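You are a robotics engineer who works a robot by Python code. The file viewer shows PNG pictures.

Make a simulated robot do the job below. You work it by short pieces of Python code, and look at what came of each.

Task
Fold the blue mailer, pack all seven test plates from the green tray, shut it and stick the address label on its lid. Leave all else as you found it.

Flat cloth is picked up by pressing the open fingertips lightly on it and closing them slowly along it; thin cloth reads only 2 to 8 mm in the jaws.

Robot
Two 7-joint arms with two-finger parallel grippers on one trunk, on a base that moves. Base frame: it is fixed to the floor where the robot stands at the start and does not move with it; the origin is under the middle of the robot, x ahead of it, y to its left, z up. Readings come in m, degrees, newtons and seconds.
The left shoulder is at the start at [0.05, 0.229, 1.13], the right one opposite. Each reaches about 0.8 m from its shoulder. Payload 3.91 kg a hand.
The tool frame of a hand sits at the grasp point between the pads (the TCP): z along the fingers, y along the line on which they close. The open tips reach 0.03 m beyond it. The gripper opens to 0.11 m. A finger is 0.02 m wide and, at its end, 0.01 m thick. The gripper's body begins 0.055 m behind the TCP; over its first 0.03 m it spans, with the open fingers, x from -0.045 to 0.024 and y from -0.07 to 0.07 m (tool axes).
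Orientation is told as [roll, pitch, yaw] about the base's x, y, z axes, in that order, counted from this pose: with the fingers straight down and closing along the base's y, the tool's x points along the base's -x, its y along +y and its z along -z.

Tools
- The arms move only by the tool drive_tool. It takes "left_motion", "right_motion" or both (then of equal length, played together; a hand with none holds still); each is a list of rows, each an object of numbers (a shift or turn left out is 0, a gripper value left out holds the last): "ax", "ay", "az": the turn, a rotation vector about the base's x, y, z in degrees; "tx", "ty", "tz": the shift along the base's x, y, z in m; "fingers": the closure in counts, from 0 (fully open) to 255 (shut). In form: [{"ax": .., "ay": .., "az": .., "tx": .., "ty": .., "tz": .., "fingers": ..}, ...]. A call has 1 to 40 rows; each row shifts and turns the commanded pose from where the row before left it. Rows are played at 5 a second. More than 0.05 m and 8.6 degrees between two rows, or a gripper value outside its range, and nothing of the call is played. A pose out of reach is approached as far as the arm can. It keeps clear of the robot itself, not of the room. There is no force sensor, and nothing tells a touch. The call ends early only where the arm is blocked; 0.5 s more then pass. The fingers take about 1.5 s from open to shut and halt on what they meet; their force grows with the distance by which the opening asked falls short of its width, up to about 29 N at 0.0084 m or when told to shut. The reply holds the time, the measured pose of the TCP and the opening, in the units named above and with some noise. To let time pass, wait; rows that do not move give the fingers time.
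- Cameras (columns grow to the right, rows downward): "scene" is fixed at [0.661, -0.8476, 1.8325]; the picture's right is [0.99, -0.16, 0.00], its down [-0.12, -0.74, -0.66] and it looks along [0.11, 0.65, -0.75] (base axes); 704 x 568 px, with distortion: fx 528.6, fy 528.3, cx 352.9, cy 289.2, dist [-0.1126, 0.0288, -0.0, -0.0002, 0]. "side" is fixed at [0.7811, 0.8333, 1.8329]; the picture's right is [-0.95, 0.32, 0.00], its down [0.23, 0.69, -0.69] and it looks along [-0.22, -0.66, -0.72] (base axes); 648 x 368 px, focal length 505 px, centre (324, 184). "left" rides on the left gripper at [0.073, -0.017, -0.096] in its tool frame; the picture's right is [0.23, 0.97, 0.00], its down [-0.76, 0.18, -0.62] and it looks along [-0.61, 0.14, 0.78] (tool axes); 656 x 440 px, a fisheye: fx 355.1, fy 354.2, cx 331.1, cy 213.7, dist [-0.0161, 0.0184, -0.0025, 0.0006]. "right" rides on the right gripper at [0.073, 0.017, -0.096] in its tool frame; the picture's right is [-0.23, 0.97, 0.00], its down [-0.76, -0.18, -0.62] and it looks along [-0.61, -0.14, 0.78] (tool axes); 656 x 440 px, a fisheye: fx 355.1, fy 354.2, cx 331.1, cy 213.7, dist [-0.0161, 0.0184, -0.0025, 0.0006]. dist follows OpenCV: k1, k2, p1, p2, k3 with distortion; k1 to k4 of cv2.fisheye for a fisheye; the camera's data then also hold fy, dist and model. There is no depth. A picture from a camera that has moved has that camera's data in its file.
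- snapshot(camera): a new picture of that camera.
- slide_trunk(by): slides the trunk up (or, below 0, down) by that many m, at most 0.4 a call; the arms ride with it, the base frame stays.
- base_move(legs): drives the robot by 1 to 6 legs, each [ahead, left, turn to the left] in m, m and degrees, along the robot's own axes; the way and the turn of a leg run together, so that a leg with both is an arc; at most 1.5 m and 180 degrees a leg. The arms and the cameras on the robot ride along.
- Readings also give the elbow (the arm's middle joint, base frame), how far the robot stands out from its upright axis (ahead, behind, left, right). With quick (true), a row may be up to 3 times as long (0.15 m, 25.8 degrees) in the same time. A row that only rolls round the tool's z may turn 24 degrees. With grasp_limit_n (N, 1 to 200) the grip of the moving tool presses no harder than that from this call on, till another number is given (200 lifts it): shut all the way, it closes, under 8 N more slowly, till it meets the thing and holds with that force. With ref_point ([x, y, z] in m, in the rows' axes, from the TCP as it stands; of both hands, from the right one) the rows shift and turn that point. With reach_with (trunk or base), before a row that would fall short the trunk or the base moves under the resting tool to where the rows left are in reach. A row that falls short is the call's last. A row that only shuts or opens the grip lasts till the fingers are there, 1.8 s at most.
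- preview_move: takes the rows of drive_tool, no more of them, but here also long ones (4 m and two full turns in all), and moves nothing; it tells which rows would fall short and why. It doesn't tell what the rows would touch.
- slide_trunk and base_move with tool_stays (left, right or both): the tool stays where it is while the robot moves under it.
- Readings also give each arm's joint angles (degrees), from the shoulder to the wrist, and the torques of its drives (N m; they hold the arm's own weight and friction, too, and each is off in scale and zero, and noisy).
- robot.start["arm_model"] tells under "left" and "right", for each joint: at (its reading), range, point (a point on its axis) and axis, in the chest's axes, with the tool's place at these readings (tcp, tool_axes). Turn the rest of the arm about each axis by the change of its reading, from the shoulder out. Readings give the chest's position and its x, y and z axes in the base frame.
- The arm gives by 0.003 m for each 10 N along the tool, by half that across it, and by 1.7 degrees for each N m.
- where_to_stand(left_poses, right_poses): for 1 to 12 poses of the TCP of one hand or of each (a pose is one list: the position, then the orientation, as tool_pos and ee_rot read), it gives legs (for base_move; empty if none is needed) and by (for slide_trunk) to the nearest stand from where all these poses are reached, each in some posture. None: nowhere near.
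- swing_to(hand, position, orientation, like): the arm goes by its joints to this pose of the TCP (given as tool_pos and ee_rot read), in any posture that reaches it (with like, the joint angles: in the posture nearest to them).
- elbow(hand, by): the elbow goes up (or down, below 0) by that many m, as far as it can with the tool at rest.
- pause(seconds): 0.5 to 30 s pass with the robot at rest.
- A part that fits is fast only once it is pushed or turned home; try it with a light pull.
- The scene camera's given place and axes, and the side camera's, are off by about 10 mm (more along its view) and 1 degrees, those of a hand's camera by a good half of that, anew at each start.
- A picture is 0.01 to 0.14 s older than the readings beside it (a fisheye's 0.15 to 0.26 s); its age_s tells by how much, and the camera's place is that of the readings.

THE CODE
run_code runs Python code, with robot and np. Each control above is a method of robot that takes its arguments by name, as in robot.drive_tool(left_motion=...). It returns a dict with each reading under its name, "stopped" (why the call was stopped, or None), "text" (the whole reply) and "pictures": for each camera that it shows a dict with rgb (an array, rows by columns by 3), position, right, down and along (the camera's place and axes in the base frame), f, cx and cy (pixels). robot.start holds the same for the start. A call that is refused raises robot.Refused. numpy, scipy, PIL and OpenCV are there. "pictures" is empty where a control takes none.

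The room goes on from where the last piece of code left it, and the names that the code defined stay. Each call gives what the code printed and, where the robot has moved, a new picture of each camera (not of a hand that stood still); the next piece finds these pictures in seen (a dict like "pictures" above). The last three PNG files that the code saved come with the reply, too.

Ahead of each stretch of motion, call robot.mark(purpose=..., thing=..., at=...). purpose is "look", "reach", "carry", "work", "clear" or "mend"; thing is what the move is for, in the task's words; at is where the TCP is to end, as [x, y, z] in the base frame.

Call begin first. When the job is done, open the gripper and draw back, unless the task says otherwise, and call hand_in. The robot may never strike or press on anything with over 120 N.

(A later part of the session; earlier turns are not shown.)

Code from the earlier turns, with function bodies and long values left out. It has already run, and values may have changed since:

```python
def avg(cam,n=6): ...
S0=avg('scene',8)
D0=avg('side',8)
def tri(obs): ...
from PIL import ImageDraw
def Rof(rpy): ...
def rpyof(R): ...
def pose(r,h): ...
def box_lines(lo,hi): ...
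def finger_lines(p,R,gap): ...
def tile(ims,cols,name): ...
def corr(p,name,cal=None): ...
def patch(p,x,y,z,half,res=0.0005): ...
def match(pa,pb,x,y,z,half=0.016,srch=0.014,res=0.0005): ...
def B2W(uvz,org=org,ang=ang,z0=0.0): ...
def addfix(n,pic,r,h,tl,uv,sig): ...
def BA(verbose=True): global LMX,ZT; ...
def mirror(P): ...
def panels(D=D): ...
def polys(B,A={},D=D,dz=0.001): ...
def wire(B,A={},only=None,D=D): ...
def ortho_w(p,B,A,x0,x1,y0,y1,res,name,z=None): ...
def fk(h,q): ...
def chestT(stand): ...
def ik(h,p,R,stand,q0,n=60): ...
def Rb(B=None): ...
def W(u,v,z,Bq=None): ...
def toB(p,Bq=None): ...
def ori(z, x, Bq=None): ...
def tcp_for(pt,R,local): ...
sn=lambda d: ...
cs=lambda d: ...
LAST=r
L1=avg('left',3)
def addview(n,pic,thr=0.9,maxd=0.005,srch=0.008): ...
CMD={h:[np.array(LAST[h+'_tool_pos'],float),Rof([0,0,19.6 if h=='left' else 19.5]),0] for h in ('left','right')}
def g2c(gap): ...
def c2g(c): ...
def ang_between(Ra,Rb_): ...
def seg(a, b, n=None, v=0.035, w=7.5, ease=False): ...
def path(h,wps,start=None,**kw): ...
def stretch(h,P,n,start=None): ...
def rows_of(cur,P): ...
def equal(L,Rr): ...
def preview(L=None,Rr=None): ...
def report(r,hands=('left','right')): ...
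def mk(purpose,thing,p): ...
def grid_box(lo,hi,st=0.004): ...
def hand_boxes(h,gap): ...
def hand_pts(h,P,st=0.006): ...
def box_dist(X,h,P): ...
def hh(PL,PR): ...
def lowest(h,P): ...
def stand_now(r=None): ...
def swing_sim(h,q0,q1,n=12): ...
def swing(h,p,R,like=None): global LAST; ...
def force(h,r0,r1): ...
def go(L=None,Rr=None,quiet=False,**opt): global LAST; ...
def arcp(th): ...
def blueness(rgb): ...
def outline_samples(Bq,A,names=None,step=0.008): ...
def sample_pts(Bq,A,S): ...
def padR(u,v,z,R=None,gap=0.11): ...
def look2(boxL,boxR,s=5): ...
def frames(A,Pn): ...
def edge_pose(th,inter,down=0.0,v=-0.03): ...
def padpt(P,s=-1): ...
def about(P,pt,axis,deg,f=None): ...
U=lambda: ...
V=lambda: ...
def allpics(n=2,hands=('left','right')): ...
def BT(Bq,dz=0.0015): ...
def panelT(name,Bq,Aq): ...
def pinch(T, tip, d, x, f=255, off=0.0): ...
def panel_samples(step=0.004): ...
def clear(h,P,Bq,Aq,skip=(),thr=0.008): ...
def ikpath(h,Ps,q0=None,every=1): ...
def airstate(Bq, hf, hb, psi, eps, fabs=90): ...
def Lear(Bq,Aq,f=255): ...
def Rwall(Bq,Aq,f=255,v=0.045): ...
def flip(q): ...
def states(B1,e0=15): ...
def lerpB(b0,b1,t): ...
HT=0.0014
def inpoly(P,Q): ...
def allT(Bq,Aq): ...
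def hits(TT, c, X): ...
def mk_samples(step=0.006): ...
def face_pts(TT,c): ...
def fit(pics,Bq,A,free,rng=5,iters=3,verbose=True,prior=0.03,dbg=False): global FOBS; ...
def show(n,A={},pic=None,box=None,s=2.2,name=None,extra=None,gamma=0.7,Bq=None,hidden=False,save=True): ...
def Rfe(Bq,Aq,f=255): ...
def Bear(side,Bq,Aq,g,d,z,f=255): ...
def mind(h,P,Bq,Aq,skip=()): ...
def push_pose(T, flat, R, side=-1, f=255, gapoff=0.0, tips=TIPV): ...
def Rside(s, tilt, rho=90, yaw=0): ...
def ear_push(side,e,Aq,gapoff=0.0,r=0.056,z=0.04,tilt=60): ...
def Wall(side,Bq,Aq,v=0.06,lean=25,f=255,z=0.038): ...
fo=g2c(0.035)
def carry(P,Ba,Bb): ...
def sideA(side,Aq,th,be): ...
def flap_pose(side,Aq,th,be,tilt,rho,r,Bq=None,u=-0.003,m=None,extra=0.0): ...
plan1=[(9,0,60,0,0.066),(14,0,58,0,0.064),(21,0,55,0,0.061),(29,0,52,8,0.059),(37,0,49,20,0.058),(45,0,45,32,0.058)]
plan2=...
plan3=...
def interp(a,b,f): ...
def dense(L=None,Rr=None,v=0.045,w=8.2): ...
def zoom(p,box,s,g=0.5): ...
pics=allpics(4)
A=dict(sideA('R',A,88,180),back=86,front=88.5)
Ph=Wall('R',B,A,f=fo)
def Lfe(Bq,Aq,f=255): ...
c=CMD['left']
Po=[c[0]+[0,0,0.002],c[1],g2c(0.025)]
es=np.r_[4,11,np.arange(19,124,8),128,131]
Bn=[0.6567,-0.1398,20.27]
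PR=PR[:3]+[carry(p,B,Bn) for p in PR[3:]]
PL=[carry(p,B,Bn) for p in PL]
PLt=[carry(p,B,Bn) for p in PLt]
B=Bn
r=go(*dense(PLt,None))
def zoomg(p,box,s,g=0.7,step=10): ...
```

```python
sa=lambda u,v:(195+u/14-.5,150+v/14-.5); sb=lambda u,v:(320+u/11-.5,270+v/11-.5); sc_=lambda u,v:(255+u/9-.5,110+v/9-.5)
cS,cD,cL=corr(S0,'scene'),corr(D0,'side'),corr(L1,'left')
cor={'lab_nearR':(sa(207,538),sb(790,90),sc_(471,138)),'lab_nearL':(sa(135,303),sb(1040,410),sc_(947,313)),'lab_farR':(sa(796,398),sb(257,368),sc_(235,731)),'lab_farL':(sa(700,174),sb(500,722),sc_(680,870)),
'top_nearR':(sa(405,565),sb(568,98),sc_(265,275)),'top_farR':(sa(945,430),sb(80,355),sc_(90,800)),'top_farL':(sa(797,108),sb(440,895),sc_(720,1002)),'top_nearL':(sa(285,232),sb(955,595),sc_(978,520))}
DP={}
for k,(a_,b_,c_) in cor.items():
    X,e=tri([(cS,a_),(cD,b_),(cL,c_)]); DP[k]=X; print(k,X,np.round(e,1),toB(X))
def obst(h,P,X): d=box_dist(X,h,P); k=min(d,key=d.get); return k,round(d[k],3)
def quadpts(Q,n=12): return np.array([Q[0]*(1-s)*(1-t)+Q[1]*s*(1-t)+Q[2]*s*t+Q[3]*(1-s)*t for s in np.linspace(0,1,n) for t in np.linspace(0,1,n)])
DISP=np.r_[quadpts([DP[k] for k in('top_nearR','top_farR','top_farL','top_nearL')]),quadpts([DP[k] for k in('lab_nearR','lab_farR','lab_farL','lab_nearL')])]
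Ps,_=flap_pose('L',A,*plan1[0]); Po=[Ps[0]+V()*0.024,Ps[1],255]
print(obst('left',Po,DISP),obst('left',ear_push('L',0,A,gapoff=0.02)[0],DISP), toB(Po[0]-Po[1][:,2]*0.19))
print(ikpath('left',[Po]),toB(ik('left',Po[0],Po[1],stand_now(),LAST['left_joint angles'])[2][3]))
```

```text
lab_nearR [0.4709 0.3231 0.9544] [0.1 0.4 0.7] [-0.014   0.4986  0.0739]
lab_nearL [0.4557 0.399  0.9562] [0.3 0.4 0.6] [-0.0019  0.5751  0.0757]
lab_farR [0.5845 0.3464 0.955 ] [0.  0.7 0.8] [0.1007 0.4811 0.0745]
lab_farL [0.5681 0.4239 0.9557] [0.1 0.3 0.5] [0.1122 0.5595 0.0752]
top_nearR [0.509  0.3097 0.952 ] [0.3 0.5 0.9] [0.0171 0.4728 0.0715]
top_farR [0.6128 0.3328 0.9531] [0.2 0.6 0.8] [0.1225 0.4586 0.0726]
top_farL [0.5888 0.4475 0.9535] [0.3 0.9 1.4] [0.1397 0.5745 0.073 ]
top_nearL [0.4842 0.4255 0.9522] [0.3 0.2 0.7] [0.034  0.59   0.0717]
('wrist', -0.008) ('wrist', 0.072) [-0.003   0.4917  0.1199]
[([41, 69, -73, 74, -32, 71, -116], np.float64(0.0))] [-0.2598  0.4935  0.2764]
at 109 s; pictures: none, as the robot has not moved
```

```python
A.update(back=86.5,beL=0)
plan1L=[(10,0,46,0,0.067),(15,0,46,0,0.065),(22,0,45,0,0.063),(30,0,44,8,0.061),(38,0,43,20,0.059),(46,0,41,32,0.058)]
for p in plan1L:
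    P,a=flap_pose('L',A,*p); print(p,toB(P[0]+P[1][:,2]*.03).round(3),clear('left',P,B,a,thr=0.004),obst('left',P,DISP))
Ps,_=flap_pose('L',A,*plan1L[0]); Po=[Ps[0]+V()*0.024+[0,0,0.003],Ps[1],255]; print(obst('left',Po,DISP))
Pw=ear_push('L',0,A,gapoff=0.012)[0]; Pw2=[Pw[0]+V()*0.042+[0,0,0.008],Pw[1],255]
c=CMD['left']
PL=path('left',[(c[0]+[0,0,0.05],None,None,dict(n=2)),(c[0]+Rb()@np.array([0.04,0.10,0.05]),Rside(1,25,55),220,dict(n=5)),(*Pw2,dict(n=9)),(*Pw,dict(n=2))])
es=[3,12,23,35,47,59,71,83,95,107,118,128,135]
PLe=[ear_push('L',e,A)[0] for e in es]
print([x for x in [clear('left',P,B,A,thr=0.006) for P in PL] if x],min(obst('left',p,DISP)[1] for p in PL+PLe),clear('left',PLe[-1],B,dict(A,beL=135)),min(hh(p,CMD['right'])[1] for p in PL+PLe))
if 'every row' in preview(PL+PLe,None):
    mk('reach','blue mailer left back ear',PL[-1][0]); go(*dense(PL,None),quiet=True)
    mk('work','blue mailer left back ear',PLe[-1][0]); r=go(*dense(PLe,None))
    pics=allpics(); show('left',dict(A,beL=135),pic=pics['left'])
```

```text
(10, 0, 46, 0, 0.067) [-0.003  0.28   0.011] ['inL/f+:-0', 'inL/f-:-0', 'table/f+:4'] ('wrist', 0.048)
(15, 0, 46, 0, 0.065) [-0.003  0.276  0.024] ['inL/f+:0', 'inL/f-:0'] ('wrist', 0.06)
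(22, 0, 45, 0, 0.063) [-0.003  0.27   0.042] ['inL/f+:0', 'inL/f-:0'] ('wrist', 0.08)
(30, 0, 44, 8, 0.061) [-0.007  0.26   0.061] ['inL/f+:2', 'inL/f-:0', 'inL/w+:4', 'inL/w-:4'] ('motor', 0.105)
(38, 0, 43, 20, 0.059) [-0.008  0.247  0.079] ['inL/f+:3', 'inL/f-:-0', 'inL/w+:3', 'inL/w-:3'] ('motor', 0.125)
(46, 0, 41, 32, 0.058) [-0.006  0.233  0.094] ['inL/f-:0', 'inL/w+:3', 'inL/w-:2'] ('wrist', 0.145)
('wrist', 0.034)
[] 0.058 ['beL/f+:5', 'beL/f-:0', 'duL/body:6'] 0.068
preview 31 rows: every row is in reach
t 116.2
 left  tcpB [0.0264 0.107  0.0512] err(mm) [1.2 0.4 0.6] rot [ 0.2  0.1 -0.2] gap 0.0 q [52, 58, -84, 103, -51, 28, -78] tq [9.67, 4.02, 6.5, 4.04, 0.41, -0.08, 0.02]
 right tcpB [-0.081  -0.0725  0.067 ] err(mm) [0.2 0.2 0.3] rot [-0.2 -0.1 -0.4] gap 0.0024 q [91, 38, -119, 126, -111, 42, 3] tq [11.26, -0.52, 5.3, 1.73, -0.1, -0.64, -0.21]
at 116 s; pictures: scene, left, side, left.png
```

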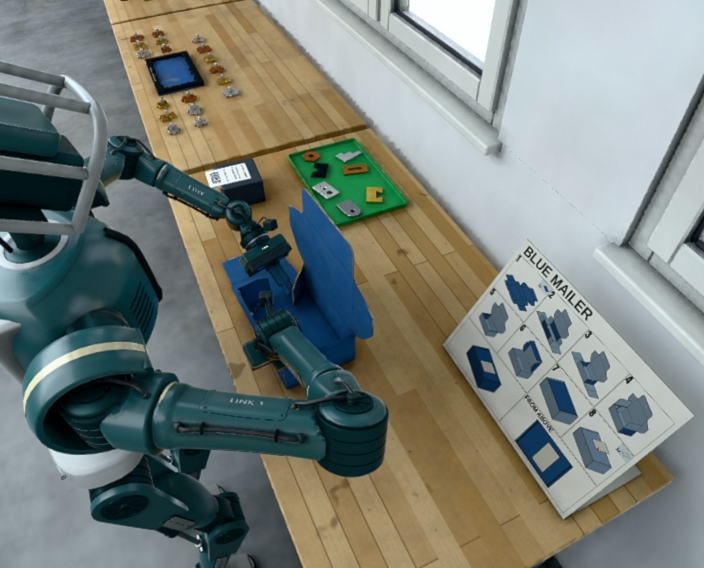

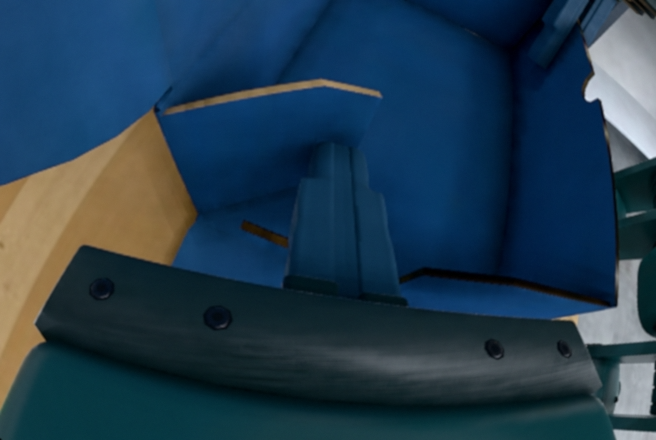

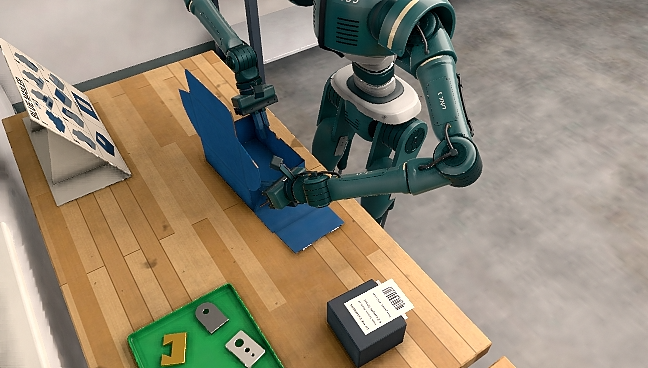

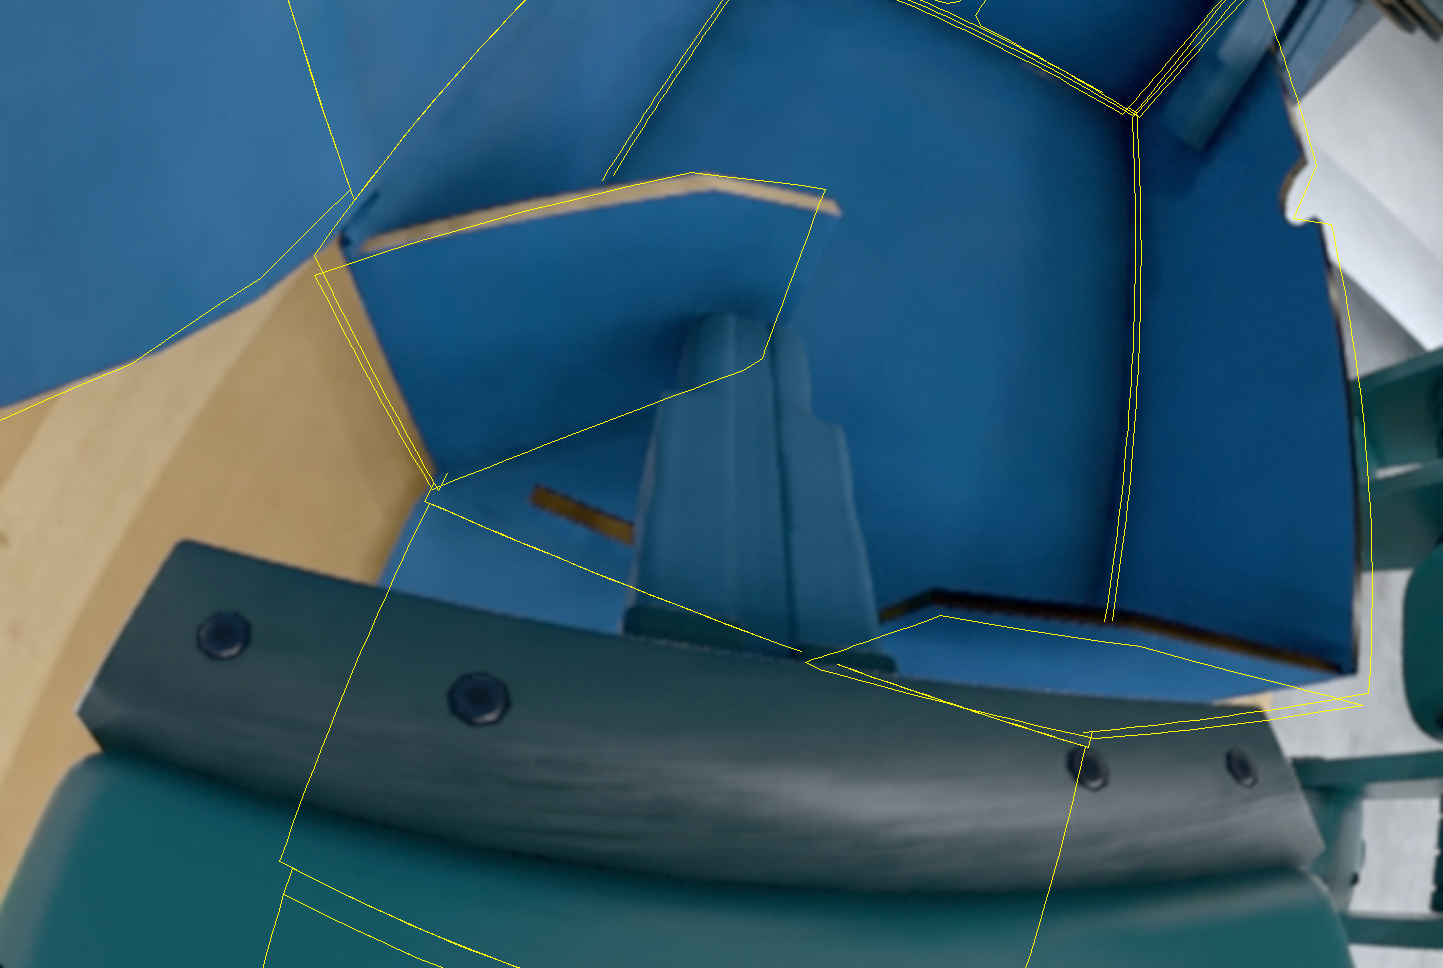

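```python
A.update(beL=85,back=88)
c=CMD['left']
PL=path('left',[(c[0]+Rb()@np.array([-0.004,0.06,0.006]),None,None,dict(n=3)),(Po[0]+[0,0,0.035],Po[1],None,dict(n=5)),(*Po,dict(n=3))])
Rh=list(CMD['right']); piv=W(0,-0.122,0.0)
PR=[Rh]*8+[about(Rh,piv,U(),a_) for a_ in (2,4,5.5)]
print([clear('left',P,B,A,thr=0.005) for P in PL[2:]],min(obst('left',p,DISP)[1] for p in PL))
if 'every row' in preview(PL,PR):
    mk('reach','blue mailer left side flap',Po[0]); r=go(*dense(PL,PR))
    pics=allpics()
    b,a=fit(pics,B,dict(A,rx=5.5/0.3,z=11),['x','y','th','back','z','rx','ry','outL'],rng=5,iters=4)
    show('left',a,pic=pics['left'],Bq=b)
    print(toB((panelT('inL',b,a)@[0,0.2865,-HT,1])[:3]))
```

```text
[[], [], [], [], [], [], [], [], []] 0.034
preview 11 rows: every row is in reach
t 118.8
 left  tcpB [-0.0049  0.3255  0.0334] err(mm) [-1.9 -0.5 -1.4] rot [-0.1  0.  -0.3] gap 0.0 q [50, 74, -79, 86, -46, 62, -103] tq [7.91, 8.36, 6.53, 1.83, 0.59, 0.22, 0.06]
 right tcpB [-0.081  -0.0793  0.0716] err(mm) [ 0.2 -0.1  0.5] rot [-0.1  0.   0. ] gap 0.0024 q [90, 43, -120, 127, -109, 36, -3] tq [11.14, 0.02, 5.03, 1.63, 0.11, -0.68, -0.08]
fit [0.6558, -0.1409, 20.4682] {'front': 88.5, 'back': 85.2, 'feR': 90.0, 'beL': 85.0, 'beR': 90.0, 'outR': 88.0, 'ridR': 90.0, 'inR': 90.0, 'feL': 86.0, 'rx': 17.8, 'z': 10.0, 'ry': 1.0, 'outL': 0.0} n {'scene': 333, 'side': 361, 'left': 44, 'right': 26} med 0.39 sd {'x': 0.1, 'y': 0.2, 'th': 0.1, 'back': 0.2, 'z': 0.3, 'rx': 0.3, 'ry': 0.6, 'outL': 0.2}
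[-0.0021  0.2846  0.0369]
at 119 s; pictures: scene, right, left, side, left.png
```

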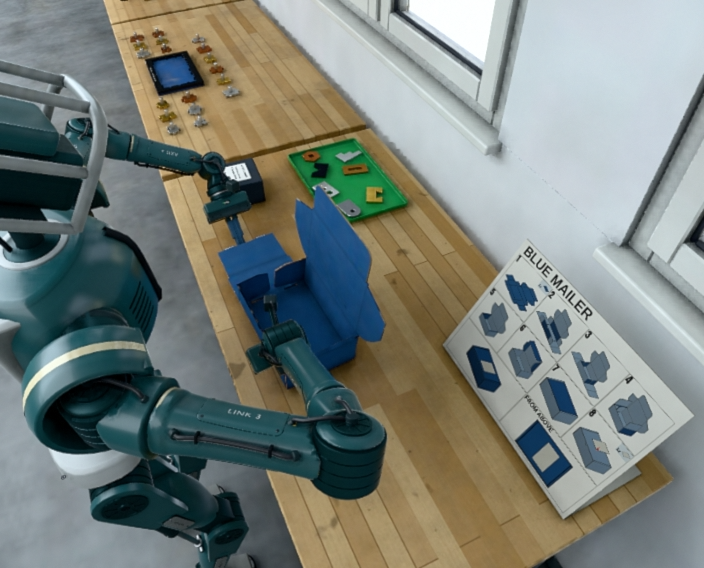

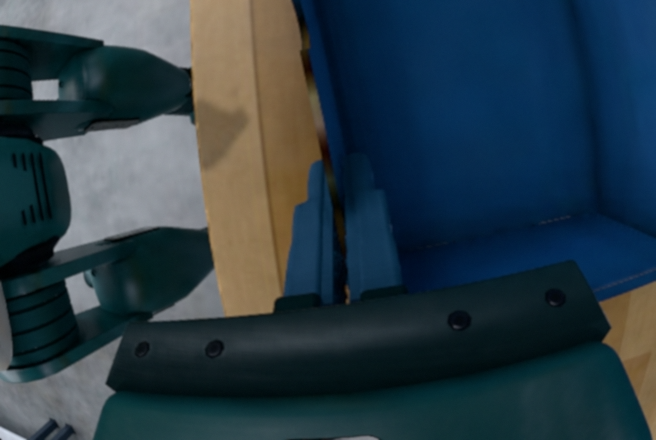

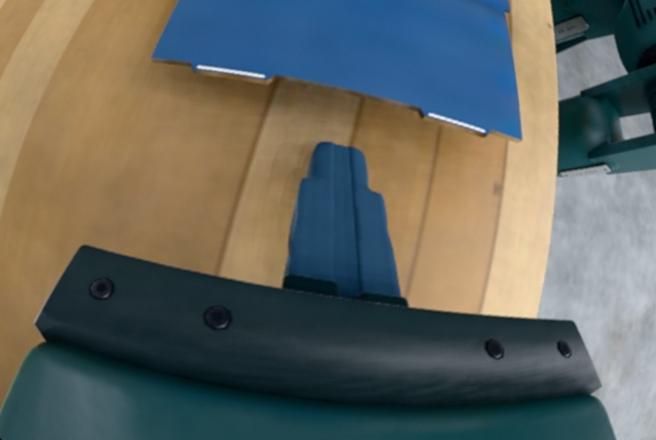

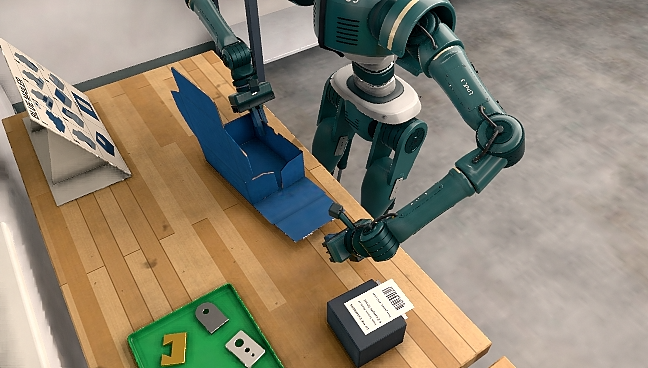

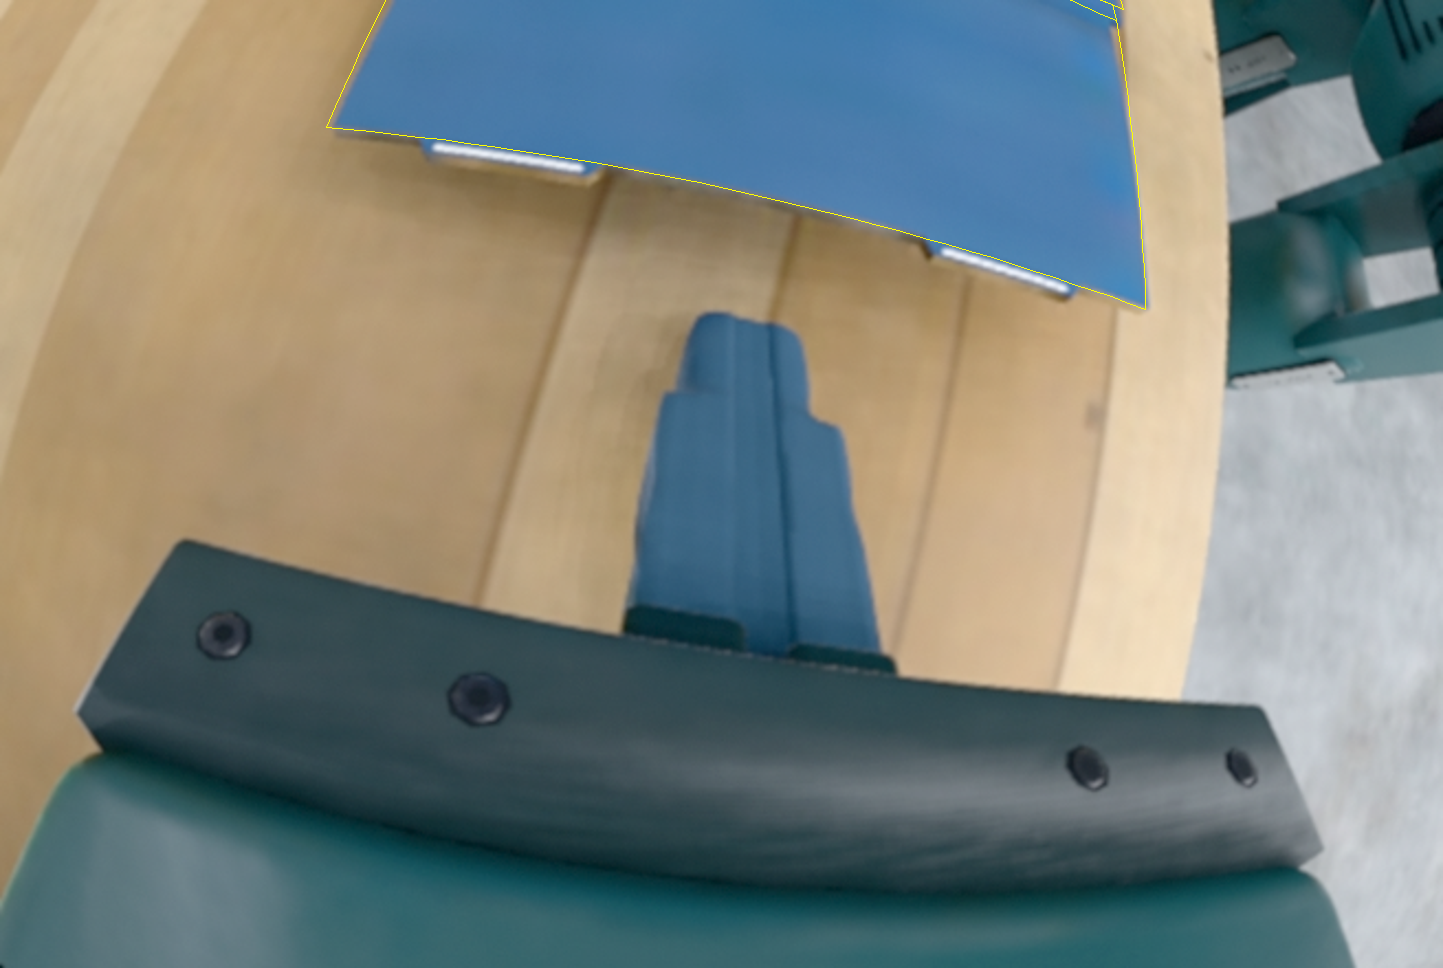

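```python
A.update(back=85.5)
PL=path('left',[(Ps[0]-V()*0.005+[0,0,0.003],None,None,dict(n=2))])+[flap_pose('L',A,*p)[0] for p in plan1L[1:]+plan2+plan3[:4]]
Rp=[Rh[0]-[0,0,0.002],Rh[1],255]
PR=[CMD['right']]*2+[about(Rh,piv,U(),a_) for a_ in (3.6,1.4)]; PR+=[Rp]*(len(PL)-4)
print(min(hh(l,r_)[1] for l,r_ in zip(PL,PR)))
if 'every row' in preview(PL,PR):
    mk('work','blue mailer left side wall',PL[-1][0]); r=go(*dense(PL,PR))
    pics=allpics()
    a=dict(sideA('L',A,89,62),feL=90,beL=90)
    show('left',a,pic=pics['left']); show('scene',a,pic=pics['scene'],box=(200,180,420,420),s=5)
```

```text
0.075
preview 17 rows: every row is in reach
t 123.4
 left  tcpB [-0.0041  0.1118  0.1388] err(mm) [-1.1 -0.  -0.1] rot [ 0.   0.1 -0.1] gap 0.066 q [75, 45, -81, 116, -97, 84, -110] tq [10.41, 2.14, 6.69, 1.51, 0.21, -0.26, -0.04]
 right tcpB [-0.0823 -0.0734  0.0669] err(mm) [-1.1 -0.7  2.2] rot [-0.2 -0.2 -0.1] gap 0.0024 q [91, 38, -120, 126, -110, 42, 2] tq [9.94, -0.1, 3.82, 0.69, 0.07, -0.37, -0.06]
at 123 s; pictures: scene, right, left, side, left.png, scene.png
```

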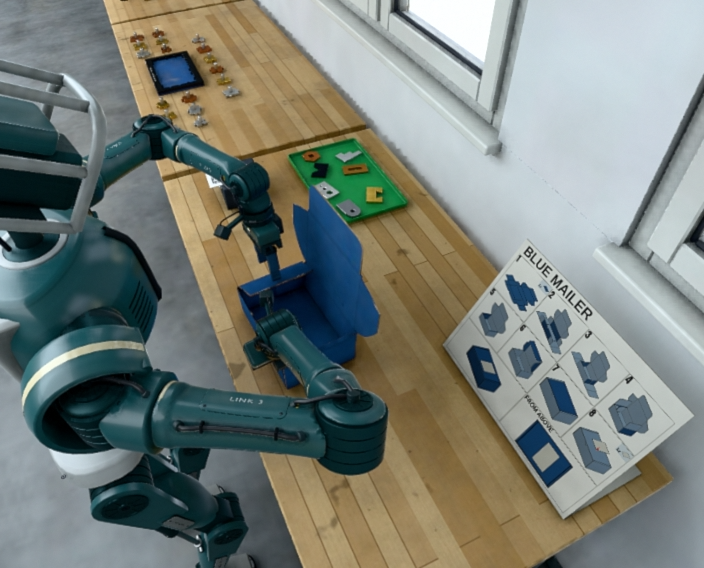

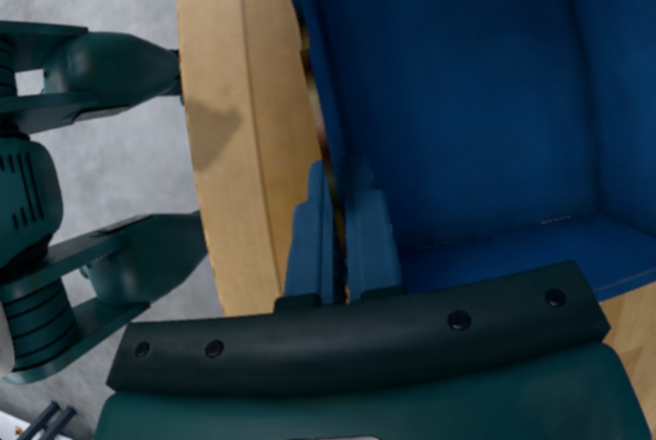

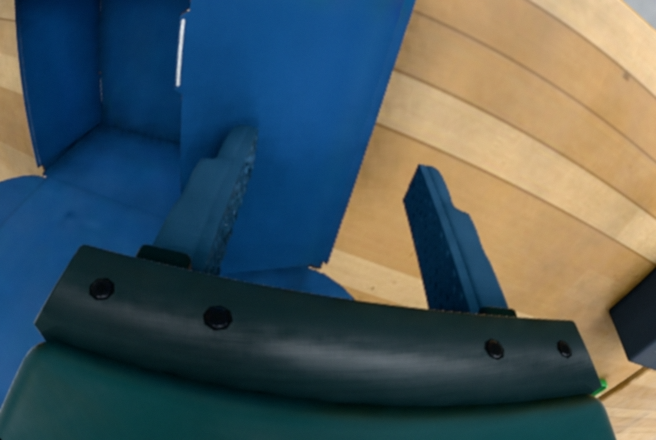

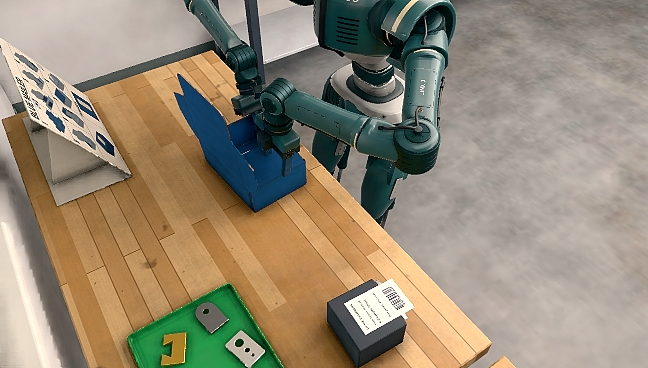

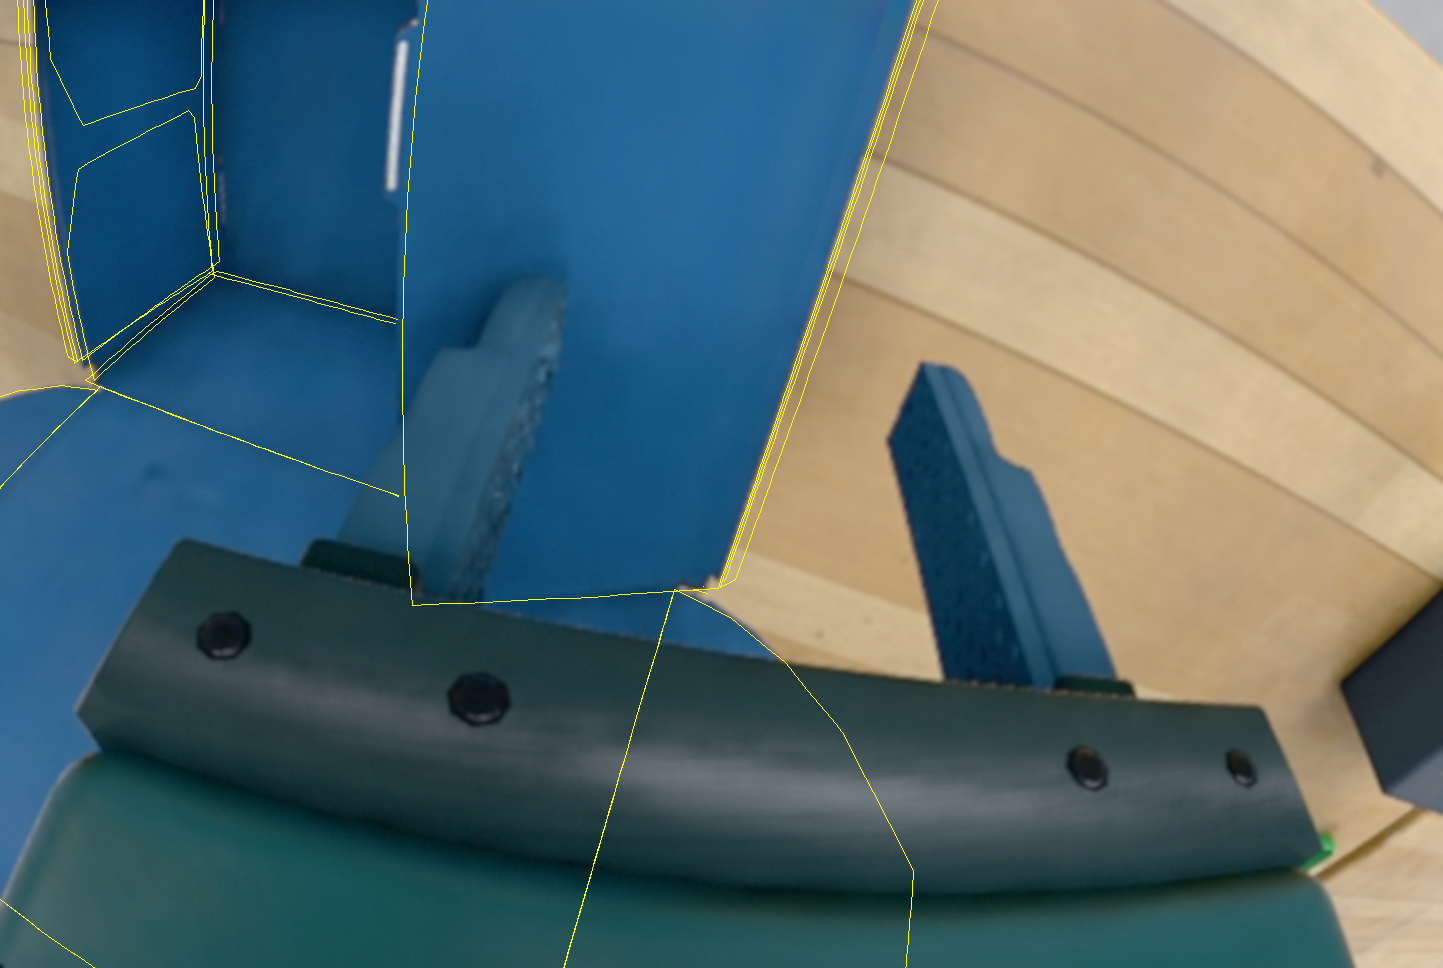

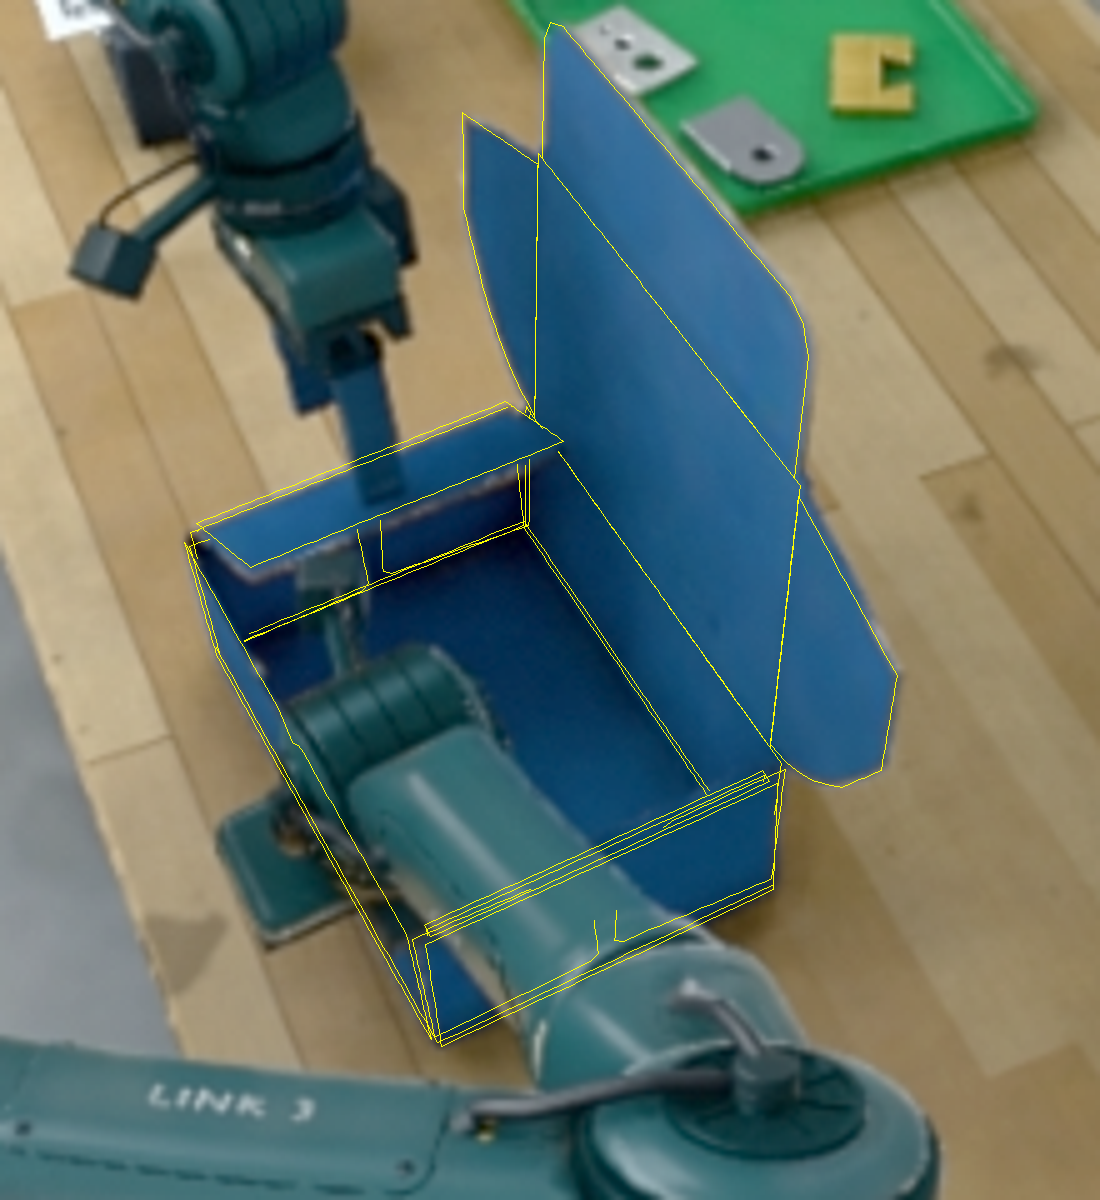

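```python
import inspect
from PIL import Image
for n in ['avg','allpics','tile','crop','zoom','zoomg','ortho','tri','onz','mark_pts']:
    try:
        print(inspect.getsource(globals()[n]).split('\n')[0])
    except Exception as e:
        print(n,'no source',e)
PP=allpics()
for n in ['scene','side','left']:
    Image.fromarray(PP[n]['rgb'].astype(np.uint8)).resize((int(PP[n]['rgb'].shape[1]*1.6),int(PP[n]['rgb'].shape[0]*1.6)),Image.LANCZOS).save(n+'.png')
```

```text
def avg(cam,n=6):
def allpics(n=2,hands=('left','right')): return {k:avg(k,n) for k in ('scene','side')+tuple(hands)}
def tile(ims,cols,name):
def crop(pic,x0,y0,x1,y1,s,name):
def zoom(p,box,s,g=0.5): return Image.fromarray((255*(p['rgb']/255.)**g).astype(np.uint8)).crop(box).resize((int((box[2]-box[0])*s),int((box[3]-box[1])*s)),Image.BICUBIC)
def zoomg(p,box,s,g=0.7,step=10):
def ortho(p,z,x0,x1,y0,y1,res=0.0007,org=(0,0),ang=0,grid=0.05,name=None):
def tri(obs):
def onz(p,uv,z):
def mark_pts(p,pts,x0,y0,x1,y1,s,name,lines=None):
at 123 s; pictures: scene.png, side.png, left.png
```

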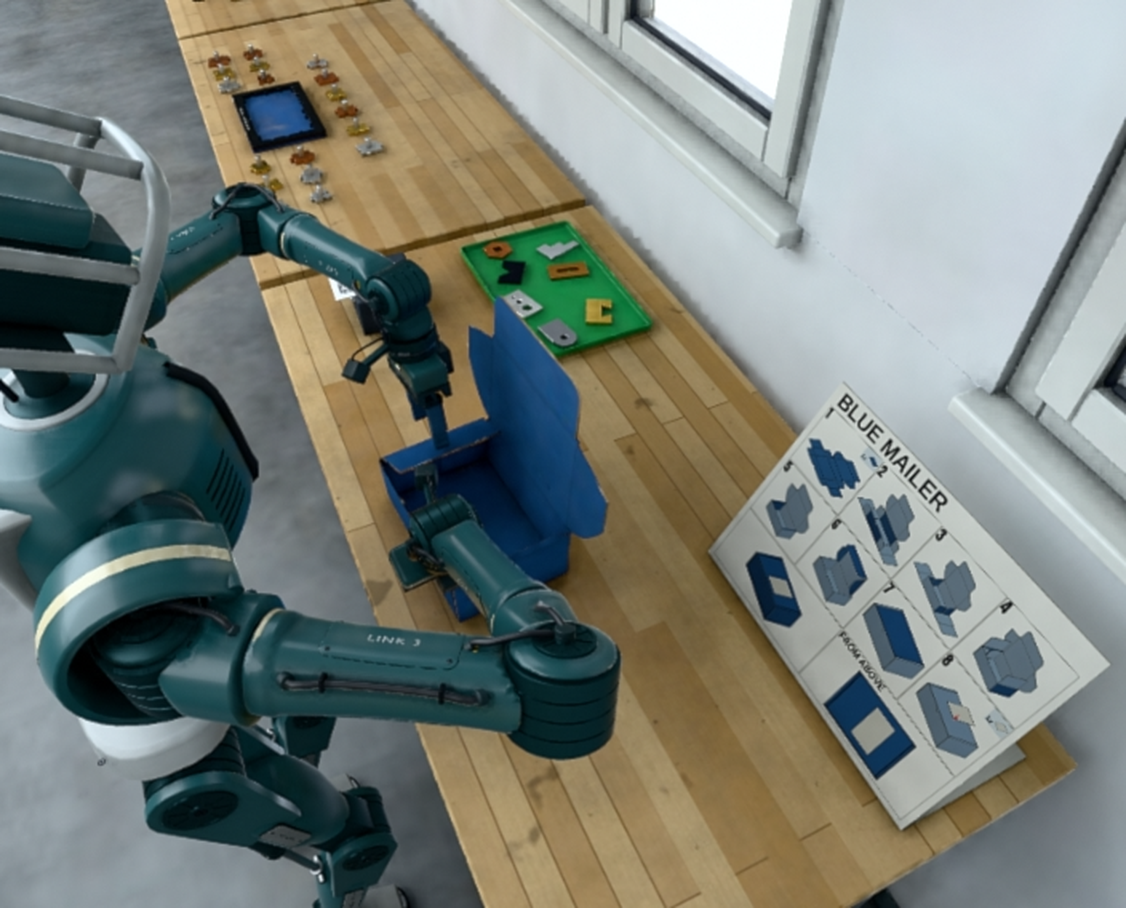

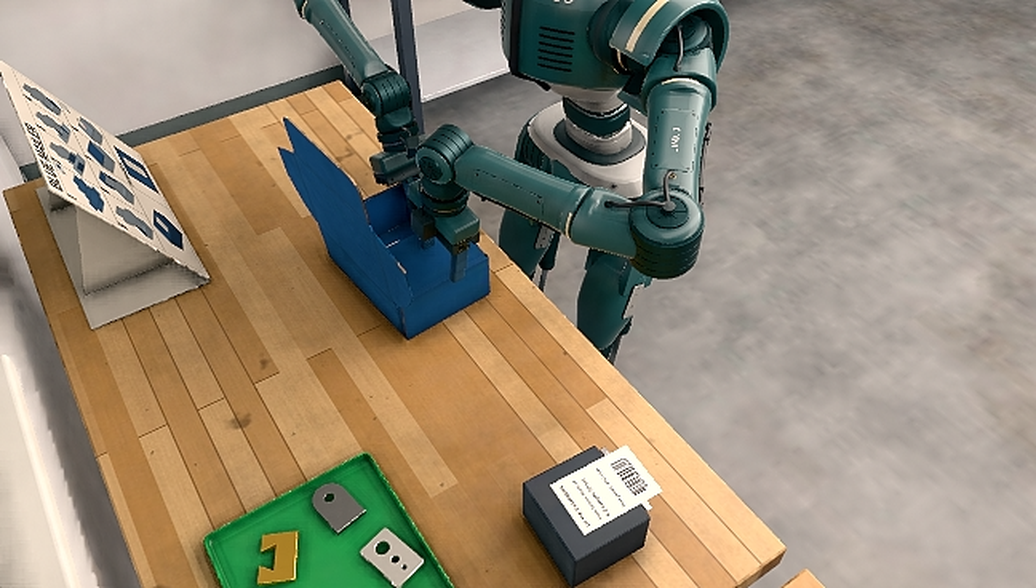

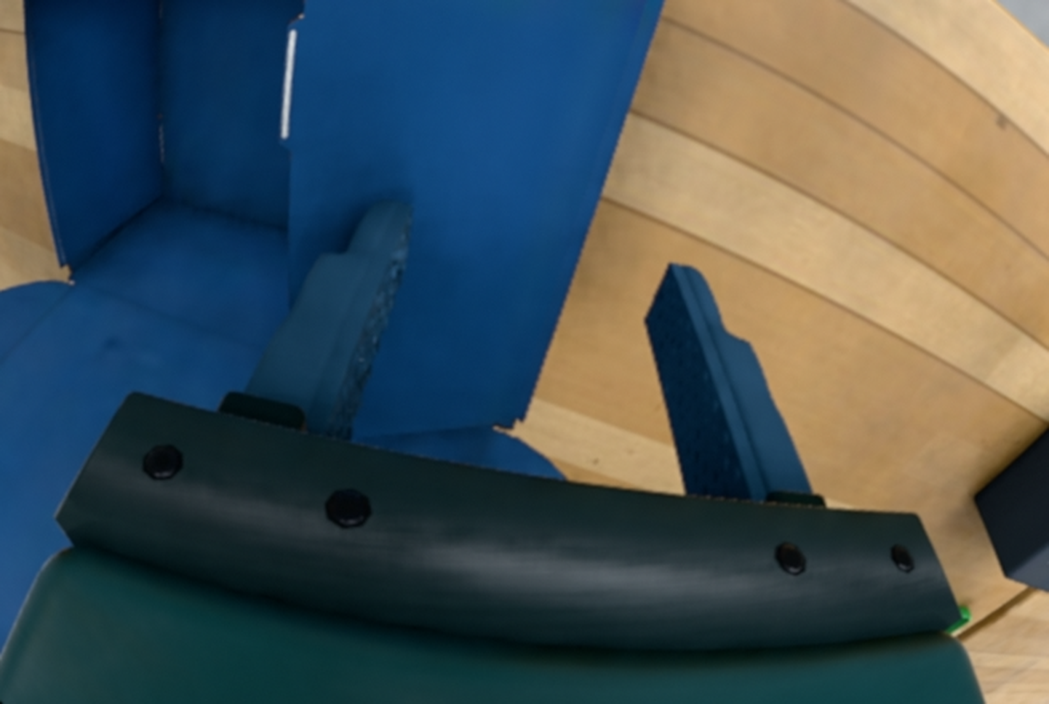

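```python
A['feL']=90;A['beL']=90
FP=[flap_pose('L',A,*p) for p in plan3[3:]]
for p,(P,a) in zip(plan3[3:],FP):
    print(p[1],toB(P[0]).round(4),'tipz',round(toB(P[0]+P[1][:,2]*0.03)[2],4),'gap',round(c2g(P[2]),4),clear('left',P,B,a,skip=('inL','outL','ridL')),hh(P,CMD['right']))
PL=stretch('left',[flap_pose('L',A,*p)[0] for p in plan3[4:10]],8)
print(preview(PL,None))
```

```text
62 [-0.003   0.1119  0.1389] tipz 0.1093 gap 0.0656 [] ('cam', 0.075)
78 [-0.003   0.1055  0.1237] tipz 0.094 gap 0.072 [] ('cam', 0.066)
92 [-0.003   0.1006  0.1102] tipz 0.0805 gap 0.0733 [] ('cam', 0.062)
106 [-0.003   0.0972  0.0966] tipz 0.0668 gap 0.0682 [] ('cam', 0.059)
120 [-0.003   0.0961  0.0842] tipz 0.0542 gap 0.0595 ['feL/f+:5', 'beL/f+:5'] ('cam', 0.056)
134 [-0.003   0.0985  0.0725] tipz 0.0425 gap 0.0496 ['feL/f+:3', 'feL/w+:5', 'beL/f+:3'] ('cam', 0.057)
148 [-0.003   0.1029  0.063 ] tipz 0.0331 gap 0.0384 ['feL/f+:3', 'feL/w+:3', 'beL/f+:3'] ('cam', 0.061)
160 [-0.003   0.1077  0.0578] tipz 0.0278 gap 0.0276 ['feL/f+:2', 'feL/w+:3', 'beL/f+:2'] ('cam', 0.065)
172 [-0.003   0.1135  0.0548] tipz 0.0248 gap 0.0168 ['feL/f+:3', 'feL/w+:3', 'beL/f+:3'] ('cam', 0.07)
180 [-0.003   0.1175  0.054 ] tipz 0.024 gap 0.0086 ['feL/f+:3', 'feL/f-:2', 'feL/w+:3', 'feL/w-:2', 'beL/f+:3', 'beL/f-:2'] ('cam', 0.074)
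preview 8 rows: every row is in reach
every row is in reach
at 123 s; pictures: scene, side
```

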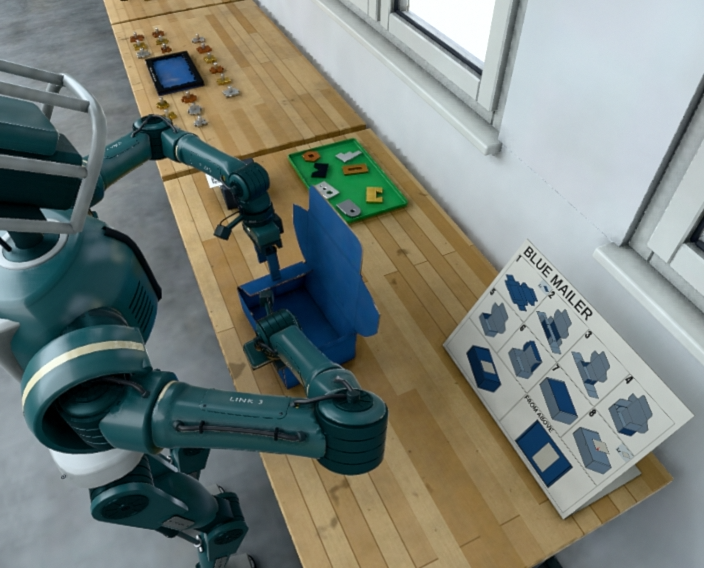

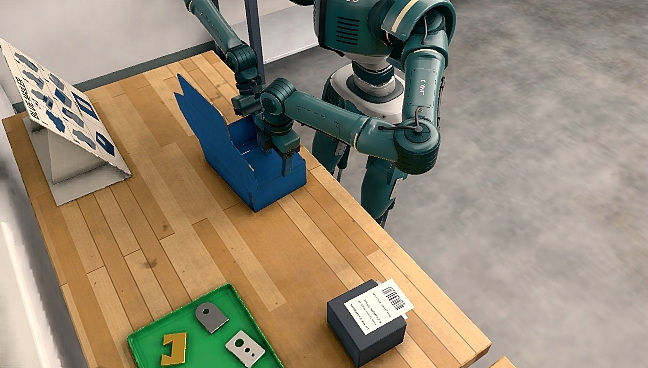

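```python
mk('work','left inner wall of the blue mailer',PL[-1][0])
r0=LAST
r=go(PL,None)
print(force('left',r0,r))
```

```text
t 125.5
 left  tcpB [-0.0053  0.1007  0.0636] err(mm) [-2.3 -2.2  0.6] rot [ 0.1 -0.3  0. ] gap 0.0394 q [70, 39, -88, 111, -108, 83, -107] tq [9.81, 1.46, 5.68, 1.95, 0.03, -0.11, 0.03]
 right tcpB [-0.0824 -0.0738  0.0669] err(mm) [-1.2 -1.2  2.2] rot [-0.2 -0.2 -0.2] gap 0.0024 q [91, 38, -120, 126, -110, 42, 2] tq [10.25, -0.11, 3.99, 0.79, 0.05, -0.41, -0.09]
[-0.1 -0.4  2.4]
at 125 s; pictures: scene, left, side
```

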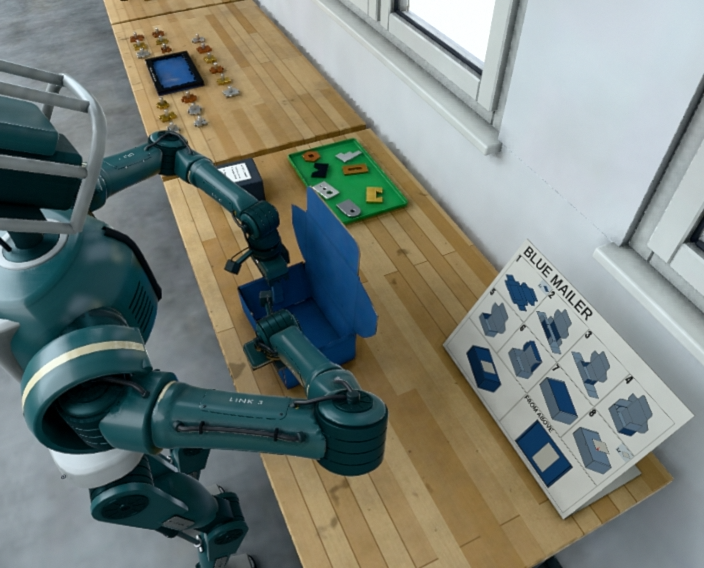

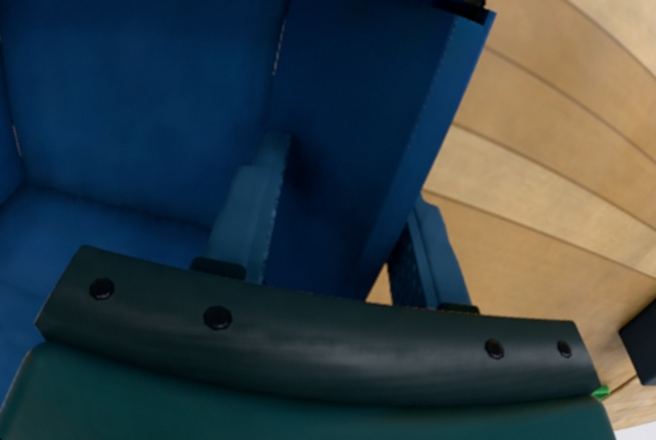

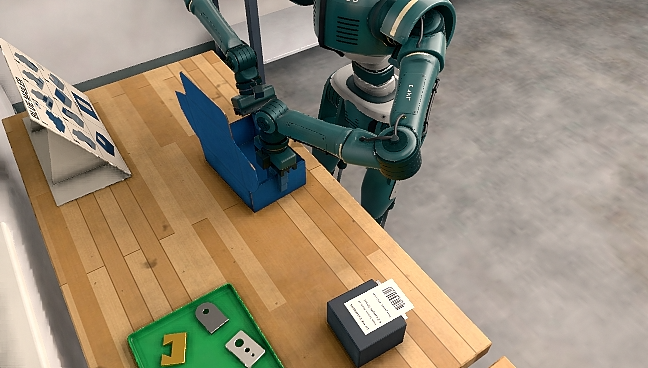

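```python
Pz=[]
for gap,tilt in [(0.032,1.5),(0.026,1.0),(0.020,0.5),(0.014,0),(0.009,0)]:
    Pz.append([W(-0.003,0.1218-gap/2,0.0635),Rside(1,tilt,90),g2c(gap)])
Pz.append([W(-0.003,0.1175,0.0635),Rside(1,0,90),255])
Pz.append([W(-0.003,0.1175,0.0635),Rside(1,0,90),255])
mk('work','left inner wall of the blue mailer',Pz[-1][0])
r0=LAST
r=go(Pz,None)
print(force('left',r0,r))
```

```text
t 127.3
 left  tcpB [-0.0043  0.1134  0.0635] err(mm) [-1.3 -4.1  0. ] rot [-1.3 -0.2 -0.1] gap 0.0195 q [70, 41, -88, 112, -108, 84, -108] tq [11.83, 4.54, 5.39, 0.46, -0.78, 1.76, -0.05]
 right tcpB [-0.0809 -0.0707  0.0661] err(mm) [0.3 2.  1.4] rot [ 0.  -0.2  0.1] gap 0.0024 q [90, 38, -120, 126, -110, 41, 2] tq [10.3, 0.45, 2.51, 0.59, 0.19, 0.7, 0.0]
[-0.8 -9.1 -3.9]
at 127 s; pictures: scene, left, side
```

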